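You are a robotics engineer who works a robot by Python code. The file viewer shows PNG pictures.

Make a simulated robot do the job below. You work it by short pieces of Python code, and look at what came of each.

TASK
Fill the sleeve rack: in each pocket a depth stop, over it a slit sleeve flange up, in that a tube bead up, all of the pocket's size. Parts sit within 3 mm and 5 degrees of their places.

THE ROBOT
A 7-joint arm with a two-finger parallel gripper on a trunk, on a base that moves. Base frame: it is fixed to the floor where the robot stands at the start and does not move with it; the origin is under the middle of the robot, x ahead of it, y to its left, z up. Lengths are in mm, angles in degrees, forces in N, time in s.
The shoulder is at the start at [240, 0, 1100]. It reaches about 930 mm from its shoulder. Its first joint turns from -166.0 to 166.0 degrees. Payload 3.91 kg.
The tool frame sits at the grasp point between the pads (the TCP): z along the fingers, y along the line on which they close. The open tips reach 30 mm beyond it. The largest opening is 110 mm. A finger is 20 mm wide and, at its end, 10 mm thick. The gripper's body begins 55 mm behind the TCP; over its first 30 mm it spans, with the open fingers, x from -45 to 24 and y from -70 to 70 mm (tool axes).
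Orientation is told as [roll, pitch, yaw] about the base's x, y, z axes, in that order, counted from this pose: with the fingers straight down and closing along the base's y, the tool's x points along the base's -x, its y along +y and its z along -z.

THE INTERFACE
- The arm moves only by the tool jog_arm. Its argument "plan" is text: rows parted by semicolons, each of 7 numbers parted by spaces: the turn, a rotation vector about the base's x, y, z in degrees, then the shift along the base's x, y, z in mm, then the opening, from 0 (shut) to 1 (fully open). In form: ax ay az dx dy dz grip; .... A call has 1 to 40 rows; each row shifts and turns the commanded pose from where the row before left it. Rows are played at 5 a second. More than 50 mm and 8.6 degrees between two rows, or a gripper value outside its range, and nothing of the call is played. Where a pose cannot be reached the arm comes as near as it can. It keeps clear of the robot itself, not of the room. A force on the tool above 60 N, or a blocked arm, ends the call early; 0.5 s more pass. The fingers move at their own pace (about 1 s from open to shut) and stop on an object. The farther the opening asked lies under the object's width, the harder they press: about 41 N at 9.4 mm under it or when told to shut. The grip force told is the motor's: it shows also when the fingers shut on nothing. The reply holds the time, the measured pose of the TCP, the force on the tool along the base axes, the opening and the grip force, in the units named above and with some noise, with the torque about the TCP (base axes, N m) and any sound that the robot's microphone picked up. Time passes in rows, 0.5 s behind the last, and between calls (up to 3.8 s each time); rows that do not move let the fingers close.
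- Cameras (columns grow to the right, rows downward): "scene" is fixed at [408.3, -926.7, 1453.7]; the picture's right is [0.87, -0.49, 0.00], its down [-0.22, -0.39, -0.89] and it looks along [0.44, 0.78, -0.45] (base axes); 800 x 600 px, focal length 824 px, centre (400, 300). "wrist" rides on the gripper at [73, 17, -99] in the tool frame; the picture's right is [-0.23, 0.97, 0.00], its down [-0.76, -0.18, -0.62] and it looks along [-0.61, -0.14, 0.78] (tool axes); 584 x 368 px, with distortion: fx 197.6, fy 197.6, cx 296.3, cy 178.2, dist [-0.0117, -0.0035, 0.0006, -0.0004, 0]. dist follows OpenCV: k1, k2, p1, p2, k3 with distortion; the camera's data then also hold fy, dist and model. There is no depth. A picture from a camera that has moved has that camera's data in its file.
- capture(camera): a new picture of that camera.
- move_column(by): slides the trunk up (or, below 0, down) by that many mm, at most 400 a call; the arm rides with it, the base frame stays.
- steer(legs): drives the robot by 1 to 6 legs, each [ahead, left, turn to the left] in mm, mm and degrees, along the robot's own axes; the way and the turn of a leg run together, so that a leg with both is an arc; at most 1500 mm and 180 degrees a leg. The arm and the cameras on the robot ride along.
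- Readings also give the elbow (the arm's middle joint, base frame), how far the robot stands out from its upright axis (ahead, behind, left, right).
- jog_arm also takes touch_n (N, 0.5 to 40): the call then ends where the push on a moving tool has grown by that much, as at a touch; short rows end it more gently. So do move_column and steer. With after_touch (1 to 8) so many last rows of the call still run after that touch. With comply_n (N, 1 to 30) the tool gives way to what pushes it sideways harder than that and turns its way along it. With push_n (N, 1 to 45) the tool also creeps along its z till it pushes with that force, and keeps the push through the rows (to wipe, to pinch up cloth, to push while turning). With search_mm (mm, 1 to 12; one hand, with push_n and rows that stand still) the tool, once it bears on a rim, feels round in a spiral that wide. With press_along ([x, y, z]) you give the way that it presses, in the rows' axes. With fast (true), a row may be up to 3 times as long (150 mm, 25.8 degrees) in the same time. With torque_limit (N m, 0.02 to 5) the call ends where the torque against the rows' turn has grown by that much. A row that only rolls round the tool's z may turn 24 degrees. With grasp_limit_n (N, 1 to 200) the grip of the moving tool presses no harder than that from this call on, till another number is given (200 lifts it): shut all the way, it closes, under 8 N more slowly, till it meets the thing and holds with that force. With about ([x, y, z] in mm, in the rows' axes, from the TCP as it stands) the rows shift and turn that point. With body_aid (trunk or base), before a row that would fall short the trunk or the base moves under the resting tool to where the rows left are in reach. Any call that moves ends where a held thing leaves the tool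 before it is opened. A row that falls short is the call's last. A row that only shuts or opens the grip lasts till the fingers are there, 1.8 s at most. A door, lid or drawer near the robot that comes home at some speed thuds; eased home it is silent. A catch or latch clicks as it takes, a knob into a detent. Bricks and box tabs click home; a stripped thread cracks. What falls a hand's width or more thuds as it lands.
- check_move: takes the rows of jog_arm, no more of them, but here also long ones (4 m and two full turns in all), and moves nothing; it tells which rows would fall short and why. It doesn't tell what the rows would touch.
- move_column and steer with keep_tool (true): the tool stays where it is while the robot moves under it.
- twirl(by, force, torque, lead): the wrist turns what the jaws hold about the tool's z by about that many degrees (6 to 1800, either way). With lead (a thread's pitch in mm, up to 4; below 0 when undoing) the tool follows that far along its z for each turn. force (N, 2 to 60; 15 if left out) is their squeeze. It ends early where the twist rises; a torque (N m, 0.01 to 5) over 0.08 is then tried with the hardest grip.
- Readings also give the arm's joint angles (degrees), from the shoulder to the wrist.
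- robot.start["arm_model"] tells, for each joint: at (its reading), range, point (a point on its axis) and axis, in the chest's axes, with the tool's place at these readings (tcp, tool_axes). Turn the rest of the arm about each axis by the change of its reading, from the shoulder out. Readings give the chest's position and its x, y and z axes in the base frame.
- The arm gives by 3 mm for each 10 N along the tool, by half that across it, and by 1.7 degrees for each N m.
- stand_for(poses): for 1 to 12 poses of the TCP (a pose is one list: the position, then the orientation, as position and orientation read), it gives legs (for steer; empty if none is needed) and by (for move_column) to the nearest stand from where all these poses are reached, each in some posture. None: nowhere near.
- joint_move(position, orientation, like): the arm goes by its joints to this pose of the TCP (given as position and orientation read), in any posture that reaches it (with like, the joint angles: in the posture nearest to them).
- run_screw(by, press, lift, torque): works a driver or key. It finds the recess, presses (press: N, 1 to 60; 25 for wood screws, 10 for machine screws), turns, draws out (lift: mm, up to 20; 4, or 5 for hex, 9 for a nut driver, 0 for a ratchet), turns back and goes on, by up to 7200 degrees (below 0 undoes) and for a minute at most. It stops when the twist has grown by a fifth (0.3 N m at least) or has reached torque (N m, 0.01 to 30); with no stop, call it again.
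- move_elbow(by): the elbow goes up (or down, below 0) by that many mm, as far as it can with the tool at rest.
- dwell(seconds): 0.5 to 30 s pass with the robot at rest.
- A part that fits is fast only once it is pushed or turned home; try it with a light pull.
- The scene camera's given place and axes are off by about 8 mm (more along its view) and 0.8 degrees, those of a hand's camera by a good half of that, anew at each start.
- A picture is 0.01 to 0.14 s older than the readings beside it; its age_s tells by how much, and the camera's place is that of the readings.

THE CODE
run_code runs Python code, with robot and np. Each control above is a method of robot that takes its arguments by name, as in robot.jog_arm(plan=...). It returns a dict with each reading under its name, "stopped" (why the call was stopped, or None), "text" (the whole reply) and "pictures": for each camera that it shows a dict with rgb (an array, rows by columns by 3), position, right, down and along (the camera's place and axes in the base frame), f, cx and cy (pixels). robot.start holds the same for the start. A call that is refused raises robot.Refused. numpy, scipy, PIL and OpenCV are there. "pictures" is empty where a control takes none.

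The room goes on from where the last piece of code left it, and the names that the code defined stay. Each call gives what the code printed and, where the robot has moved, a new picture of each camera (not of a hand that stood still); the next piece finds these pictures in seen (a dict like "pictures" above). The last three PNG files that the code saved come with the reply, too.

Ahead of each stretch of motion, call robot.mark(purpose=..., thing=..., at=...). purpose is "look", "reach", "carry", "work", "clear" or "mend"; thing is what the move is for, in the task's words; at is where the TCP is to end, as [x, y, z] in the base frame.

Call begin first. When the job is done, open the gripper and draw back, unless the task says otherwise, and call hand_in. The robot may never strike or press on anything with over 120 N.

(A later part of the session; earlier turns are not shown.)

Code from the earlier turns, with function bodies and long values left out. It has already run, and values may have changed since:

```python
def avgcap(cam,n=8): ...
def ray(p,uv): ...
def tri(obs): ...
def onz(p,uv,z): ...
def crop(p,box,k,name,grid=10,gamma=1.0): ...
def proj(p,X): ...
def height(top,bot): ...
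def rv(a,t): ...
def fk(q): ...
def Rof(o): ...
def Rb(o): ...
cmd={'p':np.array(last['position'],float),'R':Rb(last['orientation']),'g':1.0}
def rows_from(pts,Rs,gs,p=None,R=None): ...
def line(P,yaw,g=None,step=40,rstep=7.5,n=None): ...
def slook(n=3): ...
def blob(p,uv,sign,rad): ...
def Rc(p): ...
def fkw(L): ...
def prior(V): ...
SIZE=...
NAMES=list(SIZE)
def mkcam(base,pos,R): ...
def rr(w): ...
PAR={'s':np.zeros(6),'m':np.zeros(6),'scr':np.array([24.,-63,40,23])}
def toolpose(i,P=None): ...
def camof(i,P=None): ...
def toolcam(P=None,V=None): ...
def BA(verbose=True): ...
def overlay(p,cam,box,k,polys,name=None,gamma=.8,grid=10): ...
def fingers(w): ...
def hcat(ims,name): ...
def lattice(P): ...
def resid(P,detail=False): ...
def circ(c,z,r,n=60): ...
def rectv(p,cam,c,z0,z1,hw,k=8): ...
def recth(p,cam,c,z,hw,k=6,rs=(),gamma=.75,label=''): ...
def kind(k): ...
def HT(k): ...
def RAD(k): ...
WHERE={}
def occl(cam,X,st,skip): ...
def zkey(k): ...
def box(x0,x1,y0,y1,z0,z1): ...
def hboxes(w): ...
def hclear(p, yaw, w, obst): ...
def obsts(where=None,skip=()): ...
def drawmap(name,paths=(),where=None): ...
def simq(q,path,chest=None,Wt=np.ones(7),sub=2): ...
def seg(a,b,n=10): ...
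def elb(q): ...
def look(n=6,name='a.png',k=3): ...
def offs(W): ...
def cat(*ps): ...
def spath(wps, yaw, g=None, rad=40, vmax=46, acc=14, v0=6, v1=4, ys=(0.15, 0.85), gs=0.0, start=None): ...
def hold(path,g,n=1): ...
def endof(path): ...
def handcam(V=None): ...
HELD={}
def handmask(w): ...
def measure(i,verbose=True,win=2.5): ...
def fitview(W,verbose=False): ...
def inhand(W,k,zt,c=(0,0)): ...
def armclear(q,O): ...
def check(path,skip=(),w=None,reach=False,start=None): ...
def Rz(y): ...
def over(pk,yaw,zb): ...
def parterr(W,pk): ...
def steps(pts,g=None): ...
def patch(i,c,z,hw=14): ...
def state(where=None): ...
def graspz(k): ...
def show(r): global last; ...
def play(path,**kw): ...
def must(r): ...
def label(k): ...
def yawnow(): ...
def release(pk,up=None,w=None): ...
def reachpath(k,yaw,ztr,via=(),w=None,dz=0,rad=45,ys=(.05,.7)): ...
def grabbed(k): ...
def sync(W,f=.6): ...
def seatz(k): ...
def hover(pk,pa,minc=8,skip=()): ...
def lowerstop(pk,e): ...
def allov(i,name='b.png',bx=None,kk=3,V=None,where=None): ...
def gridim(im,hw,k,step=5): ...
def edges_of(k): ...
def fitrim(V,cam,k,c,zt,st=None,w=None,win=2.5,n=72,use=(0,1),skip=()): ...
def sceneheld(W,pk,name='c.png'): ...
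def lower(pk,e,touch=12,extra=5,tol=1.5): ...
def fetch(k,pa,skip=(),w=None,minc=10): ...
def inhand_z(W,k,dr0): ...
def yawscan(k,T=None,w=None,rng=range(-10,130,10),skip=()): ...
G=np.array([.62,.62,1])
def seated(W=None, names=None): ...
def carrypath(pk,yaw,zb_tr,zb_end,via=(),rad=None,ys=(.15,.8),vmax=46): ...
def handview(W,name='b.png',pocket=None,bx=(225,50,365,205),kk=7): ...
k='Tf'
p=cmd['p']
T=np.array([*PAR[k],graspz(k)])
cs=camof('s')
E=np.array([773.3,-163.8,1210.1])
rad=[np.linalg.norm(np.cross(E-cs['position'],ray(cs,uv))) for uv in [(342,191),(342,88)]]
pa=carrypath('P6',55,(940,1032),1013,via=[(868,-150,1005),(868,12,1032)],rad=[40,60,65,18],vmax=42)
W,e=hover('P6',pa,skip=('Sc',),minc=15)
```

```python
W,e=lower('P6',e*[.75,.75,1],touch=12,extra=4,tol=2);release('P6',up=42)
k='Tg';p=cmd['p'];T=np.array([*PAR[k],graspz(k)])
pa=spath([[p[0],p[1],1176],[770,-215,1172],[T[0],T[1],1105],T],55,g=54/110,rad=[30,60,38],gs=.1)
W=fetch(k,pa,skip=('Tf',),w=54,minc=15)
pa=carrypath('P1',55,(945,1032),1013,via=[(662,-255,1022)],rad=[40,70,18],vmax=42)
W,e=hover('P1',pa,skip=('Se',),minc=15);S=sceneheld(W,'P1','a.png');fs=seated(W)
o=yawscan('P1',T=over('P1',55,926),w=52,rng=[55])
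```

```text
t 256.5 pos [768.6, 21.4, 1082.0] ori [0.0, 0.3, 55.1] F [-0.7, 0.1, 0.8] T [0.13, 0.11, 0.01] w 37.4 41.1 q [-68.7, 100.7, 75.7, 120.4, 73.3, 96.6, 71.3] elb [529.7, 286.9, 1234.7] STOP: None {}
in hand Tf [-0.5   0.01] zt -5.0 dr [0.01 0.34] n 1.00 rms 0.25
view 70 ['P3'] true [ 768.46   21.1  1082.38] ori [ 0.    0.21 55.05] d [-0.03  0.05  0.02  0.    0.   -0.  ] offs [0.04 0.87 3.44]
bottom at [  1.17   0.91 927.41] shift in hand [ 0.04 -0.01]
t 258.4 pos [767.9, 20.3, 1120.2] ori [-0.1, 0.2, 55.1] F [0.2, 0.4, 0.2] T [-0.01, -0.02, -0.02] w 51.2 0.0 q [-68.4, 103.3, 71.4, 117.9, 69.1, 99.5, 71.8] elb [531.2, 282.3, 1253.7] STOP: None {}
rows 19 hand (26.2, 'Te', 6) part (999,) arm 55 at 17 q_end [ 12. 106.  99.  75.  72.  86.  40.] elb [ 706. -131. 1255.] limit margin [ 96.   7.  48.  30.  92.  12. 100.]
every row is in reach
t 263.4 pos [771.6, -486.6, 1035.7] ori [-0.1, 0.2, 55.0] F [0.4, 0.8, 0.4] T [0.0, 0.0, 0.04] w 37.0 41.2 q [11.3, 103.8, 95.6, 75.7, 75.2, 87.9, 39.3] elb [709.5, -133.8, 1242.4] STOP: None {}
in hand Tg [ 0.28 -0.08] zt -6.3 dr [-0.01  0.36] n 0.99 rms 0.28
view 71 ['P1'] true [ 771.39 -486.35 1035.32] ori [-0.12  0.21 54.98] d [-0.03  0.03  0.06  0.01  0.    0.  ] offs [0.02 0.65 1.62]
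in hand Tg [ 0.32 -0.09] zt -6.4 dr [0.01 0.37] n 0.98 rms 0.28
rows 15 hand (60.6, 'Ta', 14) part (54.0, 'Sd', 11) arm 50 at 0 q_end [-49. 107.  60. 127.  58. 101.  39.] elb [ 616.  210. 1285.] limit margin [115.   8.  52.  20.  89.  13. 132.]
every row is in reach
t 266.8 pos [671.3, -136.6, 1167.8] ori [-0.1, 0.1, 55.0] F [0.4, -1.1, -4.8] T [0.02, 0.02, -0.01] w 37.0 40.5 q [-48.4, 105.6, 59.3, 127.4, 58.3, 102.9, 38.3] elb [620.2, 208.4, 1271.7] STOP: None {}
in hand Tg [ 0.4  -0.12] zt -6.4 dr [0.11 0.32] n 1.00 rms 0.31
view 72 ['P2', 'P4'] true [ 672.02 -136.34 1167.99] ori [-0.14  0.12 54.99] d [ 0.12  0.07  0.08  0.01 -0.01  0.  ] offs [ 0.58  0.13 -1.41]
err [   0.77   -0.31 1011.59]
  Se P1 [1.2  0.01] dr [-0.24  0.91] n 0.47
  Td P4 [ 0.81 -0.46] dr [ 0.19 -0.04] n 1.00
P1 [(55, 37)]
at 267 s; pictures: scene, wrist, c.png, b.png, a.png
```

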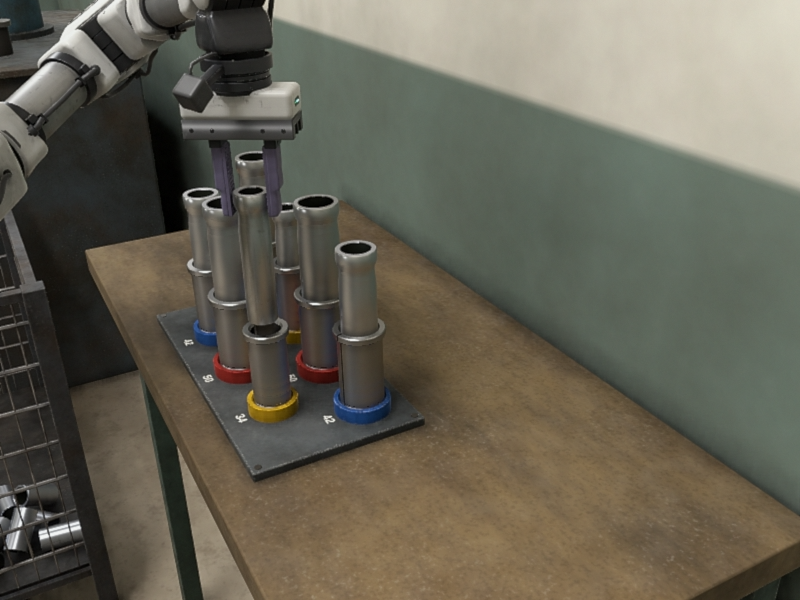

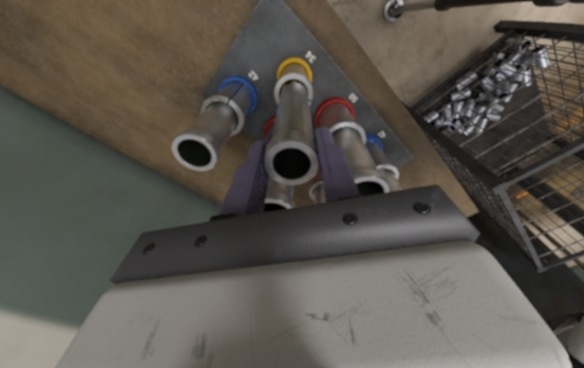

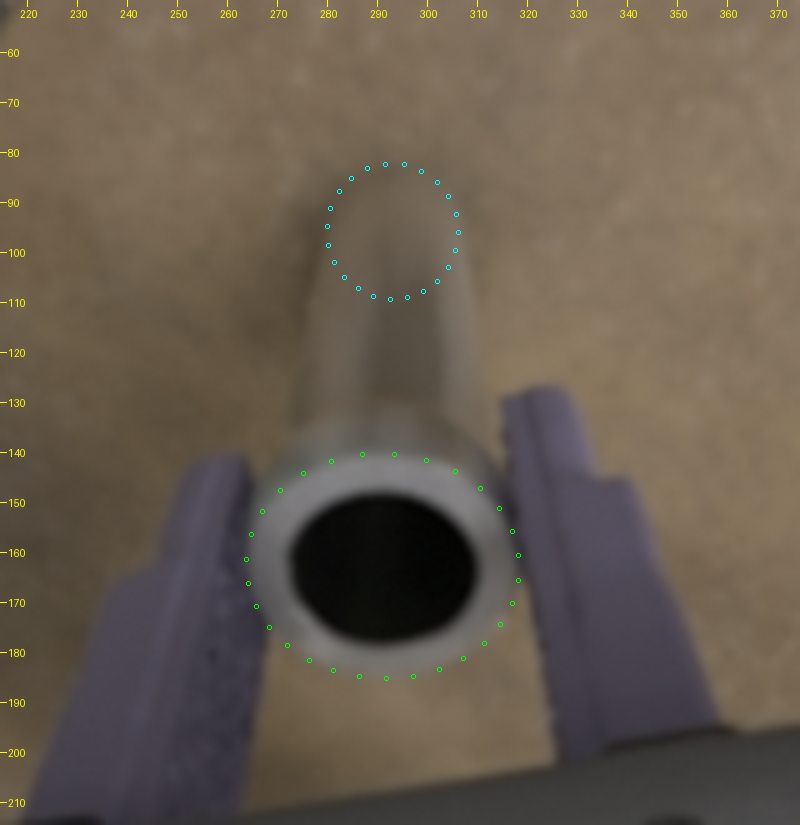

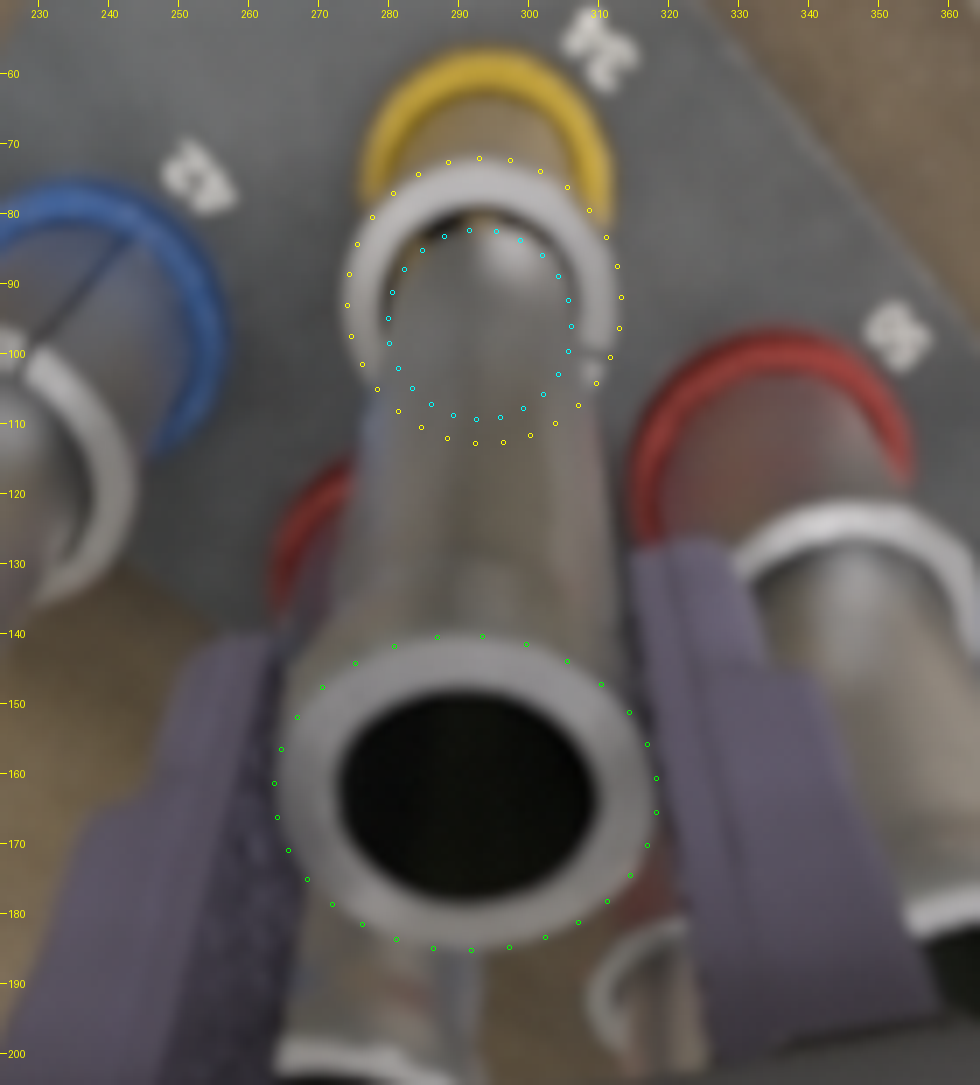

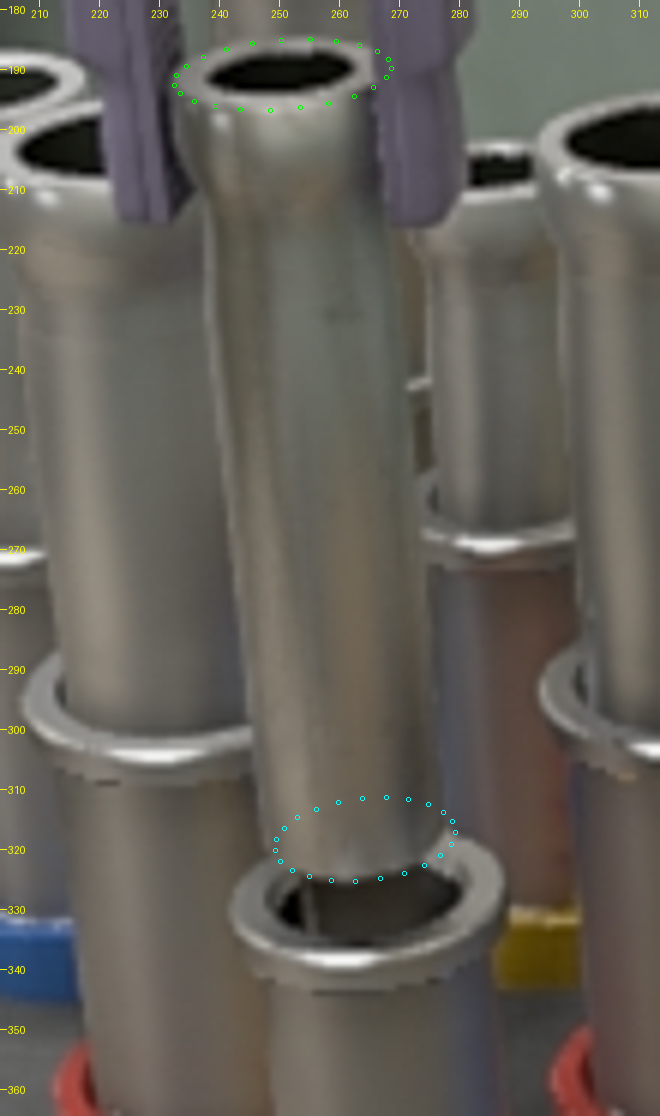

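```python
W,e=lower('P1',(e-[.9,-.1,0])*G,touch=12,extra=4,tol=2)
p=cmd['p'].copy();T=np.array([640,-175,1245.])
first=steps([p],52/110);st=endof(first)
pa=cat(first,spath([[p[0],p[1],1200],T],55,g=1.0,rad=30,gs=.55,start=st))
print(robot.check_move(plan=rows_from(*pa))['text'])
robot.mark(purpose='clear',thing=label('Tg'),at=T.tolist())
play(pa);WHERE['Tg']='P1';HELD.clear()
W=look(name='a.png');fitview(W);print('wrist');seated(W);print('scene');seated()
S=slook(6);cs=camof('s')
pl=[(x,'lime' if k[0]=='T' else 'cyan') for k,(c,z) in state().items() if k[0] in 'ST' for x in circ(c,z+.3,RAD(k),16)]
overlay(S,cs,(165,135,405,435),5,pl,'b.png',grid=20)
print({pk:[(k,SIZE[k]) for k,q in WHERE.items() if q==pk]+[SIZE[pk]] for pk in NAMES[:7]})
```

```text
t 271.0 pos [672.8, -137.1, 1082.0] ori [-0.2, 0.2, 55.1] F [0.8, -0.5, 3.0] T [-0.02, -0.11, 0.01] w 37.0 40.6 q [-49.4, 99.7, 70.1, 134.7, 69.1, 96.6, 36.9] elb [626.2, 218.4, 1234.6] STOP: None {}
in hand Tg [ 0.4  -0.16] zt -6.4 dr [0.07 0.41] n 0.96 rms 0.36
view 73 ['P1'] true [ 673.01 -136.27 1082.28] ori [-0.22  0.17 55.11] d [ 0.05  0.12  0.03  0.01 -0.   -0.  ] offs [1.48 0.07 1.86]
bottom at [  1.88  -0.51 925.88] shift in hand [-0.01 -0.04]
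every row is in reach
t 273.8 pos [641.0, -173.5, 1245.2] ori [-0.1, 0.2, 55.1] F [0.1, 0.0, 0.1] T [-0.02, 0.01, -0.01] w 110.1 0.0 q [-42.5, 114.6, 52.2, 120.1, 48.3, 105.7, 33.1] elb [623.1, 168.5, 1327.6] STOP: None {}
view 74 ['P1', 'P2', 'P4'] true [ 641.15 -173.14 1245.09] ori [-0.11  0.14 55.06] d [ 0.09  0.14  0.07  0.02 -0.01  0.  ] offs [1.15 1.86 0.09]
wrist
  Ta P2 [1.25 0.35] dr [ 0.47 -0.46] n 0.75
  Td P4 [ 1.12 -0.07] dr [ 0.39 -0.43] n 0.64
  Te P5 [ 1.47 -0.4 ] dr [ 0.59 -0.71] n 0.58
  Tg P1 [0.86 0.64] dr [ 0.51 -0.28] n 1.00
scene
  Ta P2 [0.3  0.18] dr [ 0.31 -0.25] n 0.97
  Tc P3 [-0.45  0.24] dr [ 0.6  -0.34] n 0.94
  Tb P7 [-0.05  0.11] dr [ 0.77 -0.41] n 0.98
  Td P4 [ 0.51 -0.15] dr [ 0.58 -0.03] n 0.99
  Te P5 [ 0.81 -0.11] dr [ 0.6  -0.12] n 0.99
  Tf P6 [ 0.62 -0.79] dr [ 0.61 -0.44] n 0.61
  Tg P1 [-0.09  0.06] dr [ 0.43 -0.11] n 0.99
{'P1': [('Y2', 34), ('Se', 34), ('Tg', 34), 34], 'P2': [('R3', 50), ('Sf', 50), ('Ta', 50), 50], 'P3': [('B2', 42), ('Sa', 42), ('Tc', 42), 42], 'P4': [('B1', 42), ('Sd', 42), ('Td', 42), 42], 'P5': [('R2', 50), ('Sg', 50), ('Te', 50), 50], 'P6': [('Y1', 34), ('Sc', 34), ('Tf', 34), 34], 'P7': [('R1', 50), ('Sb', 50), ('Tb', 50), 50]}
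at 274 s; pictures: scene, wrist, a.png, b.png
```

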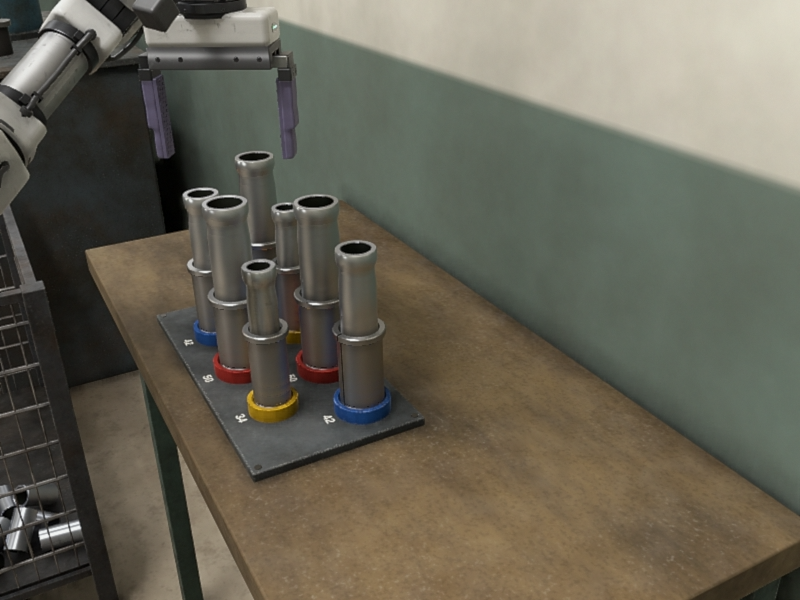

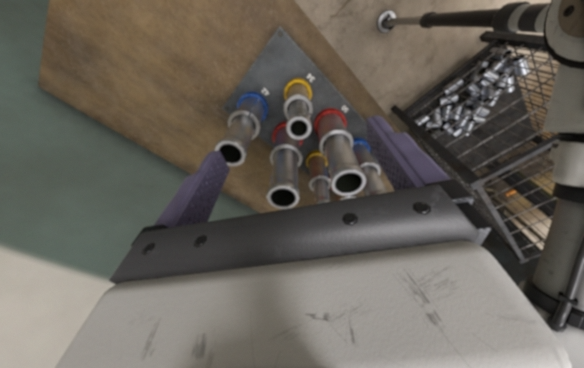

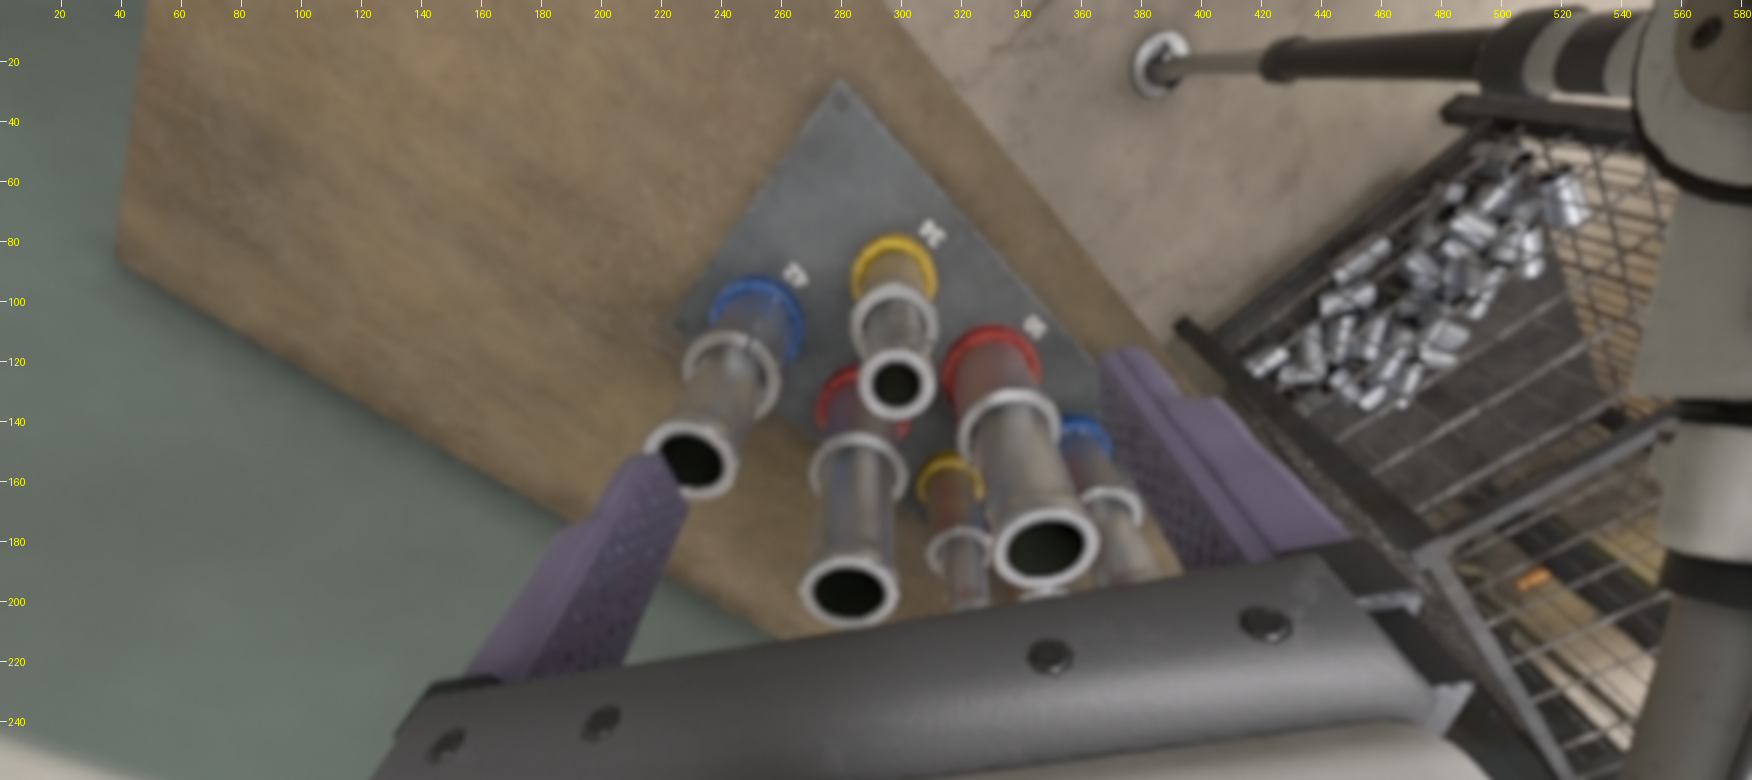

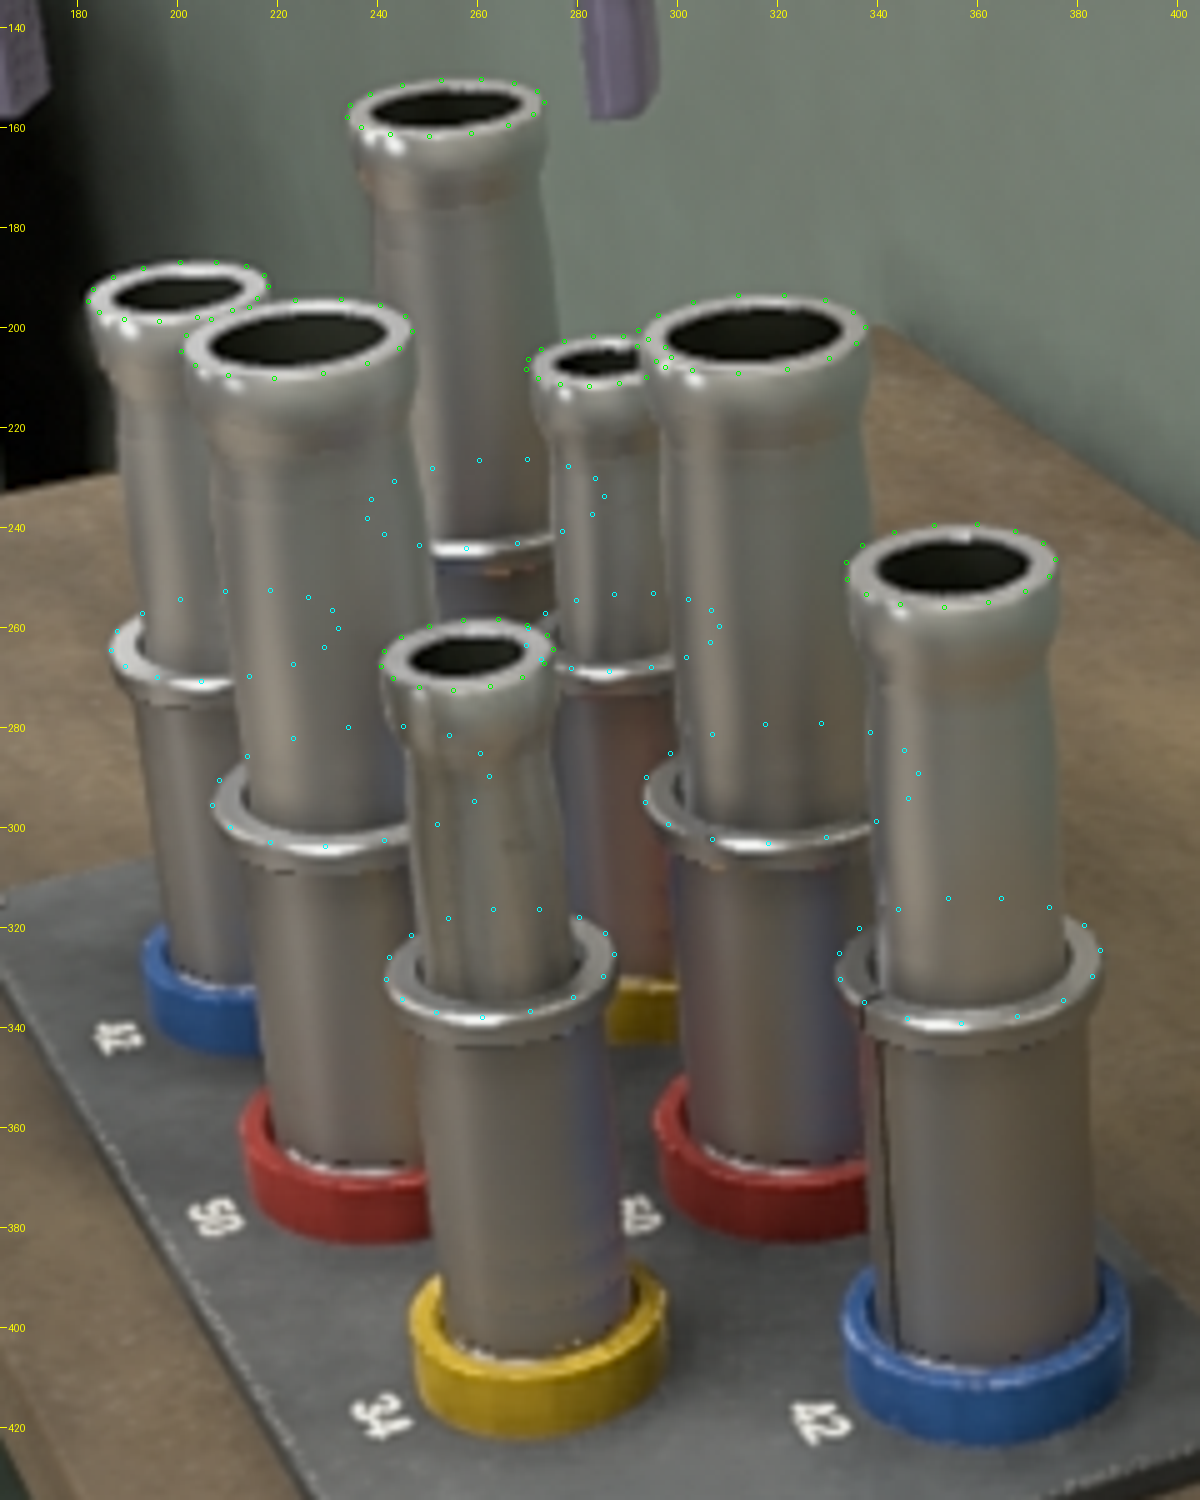

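Request:
hand_in()

```text
Handed in.
```

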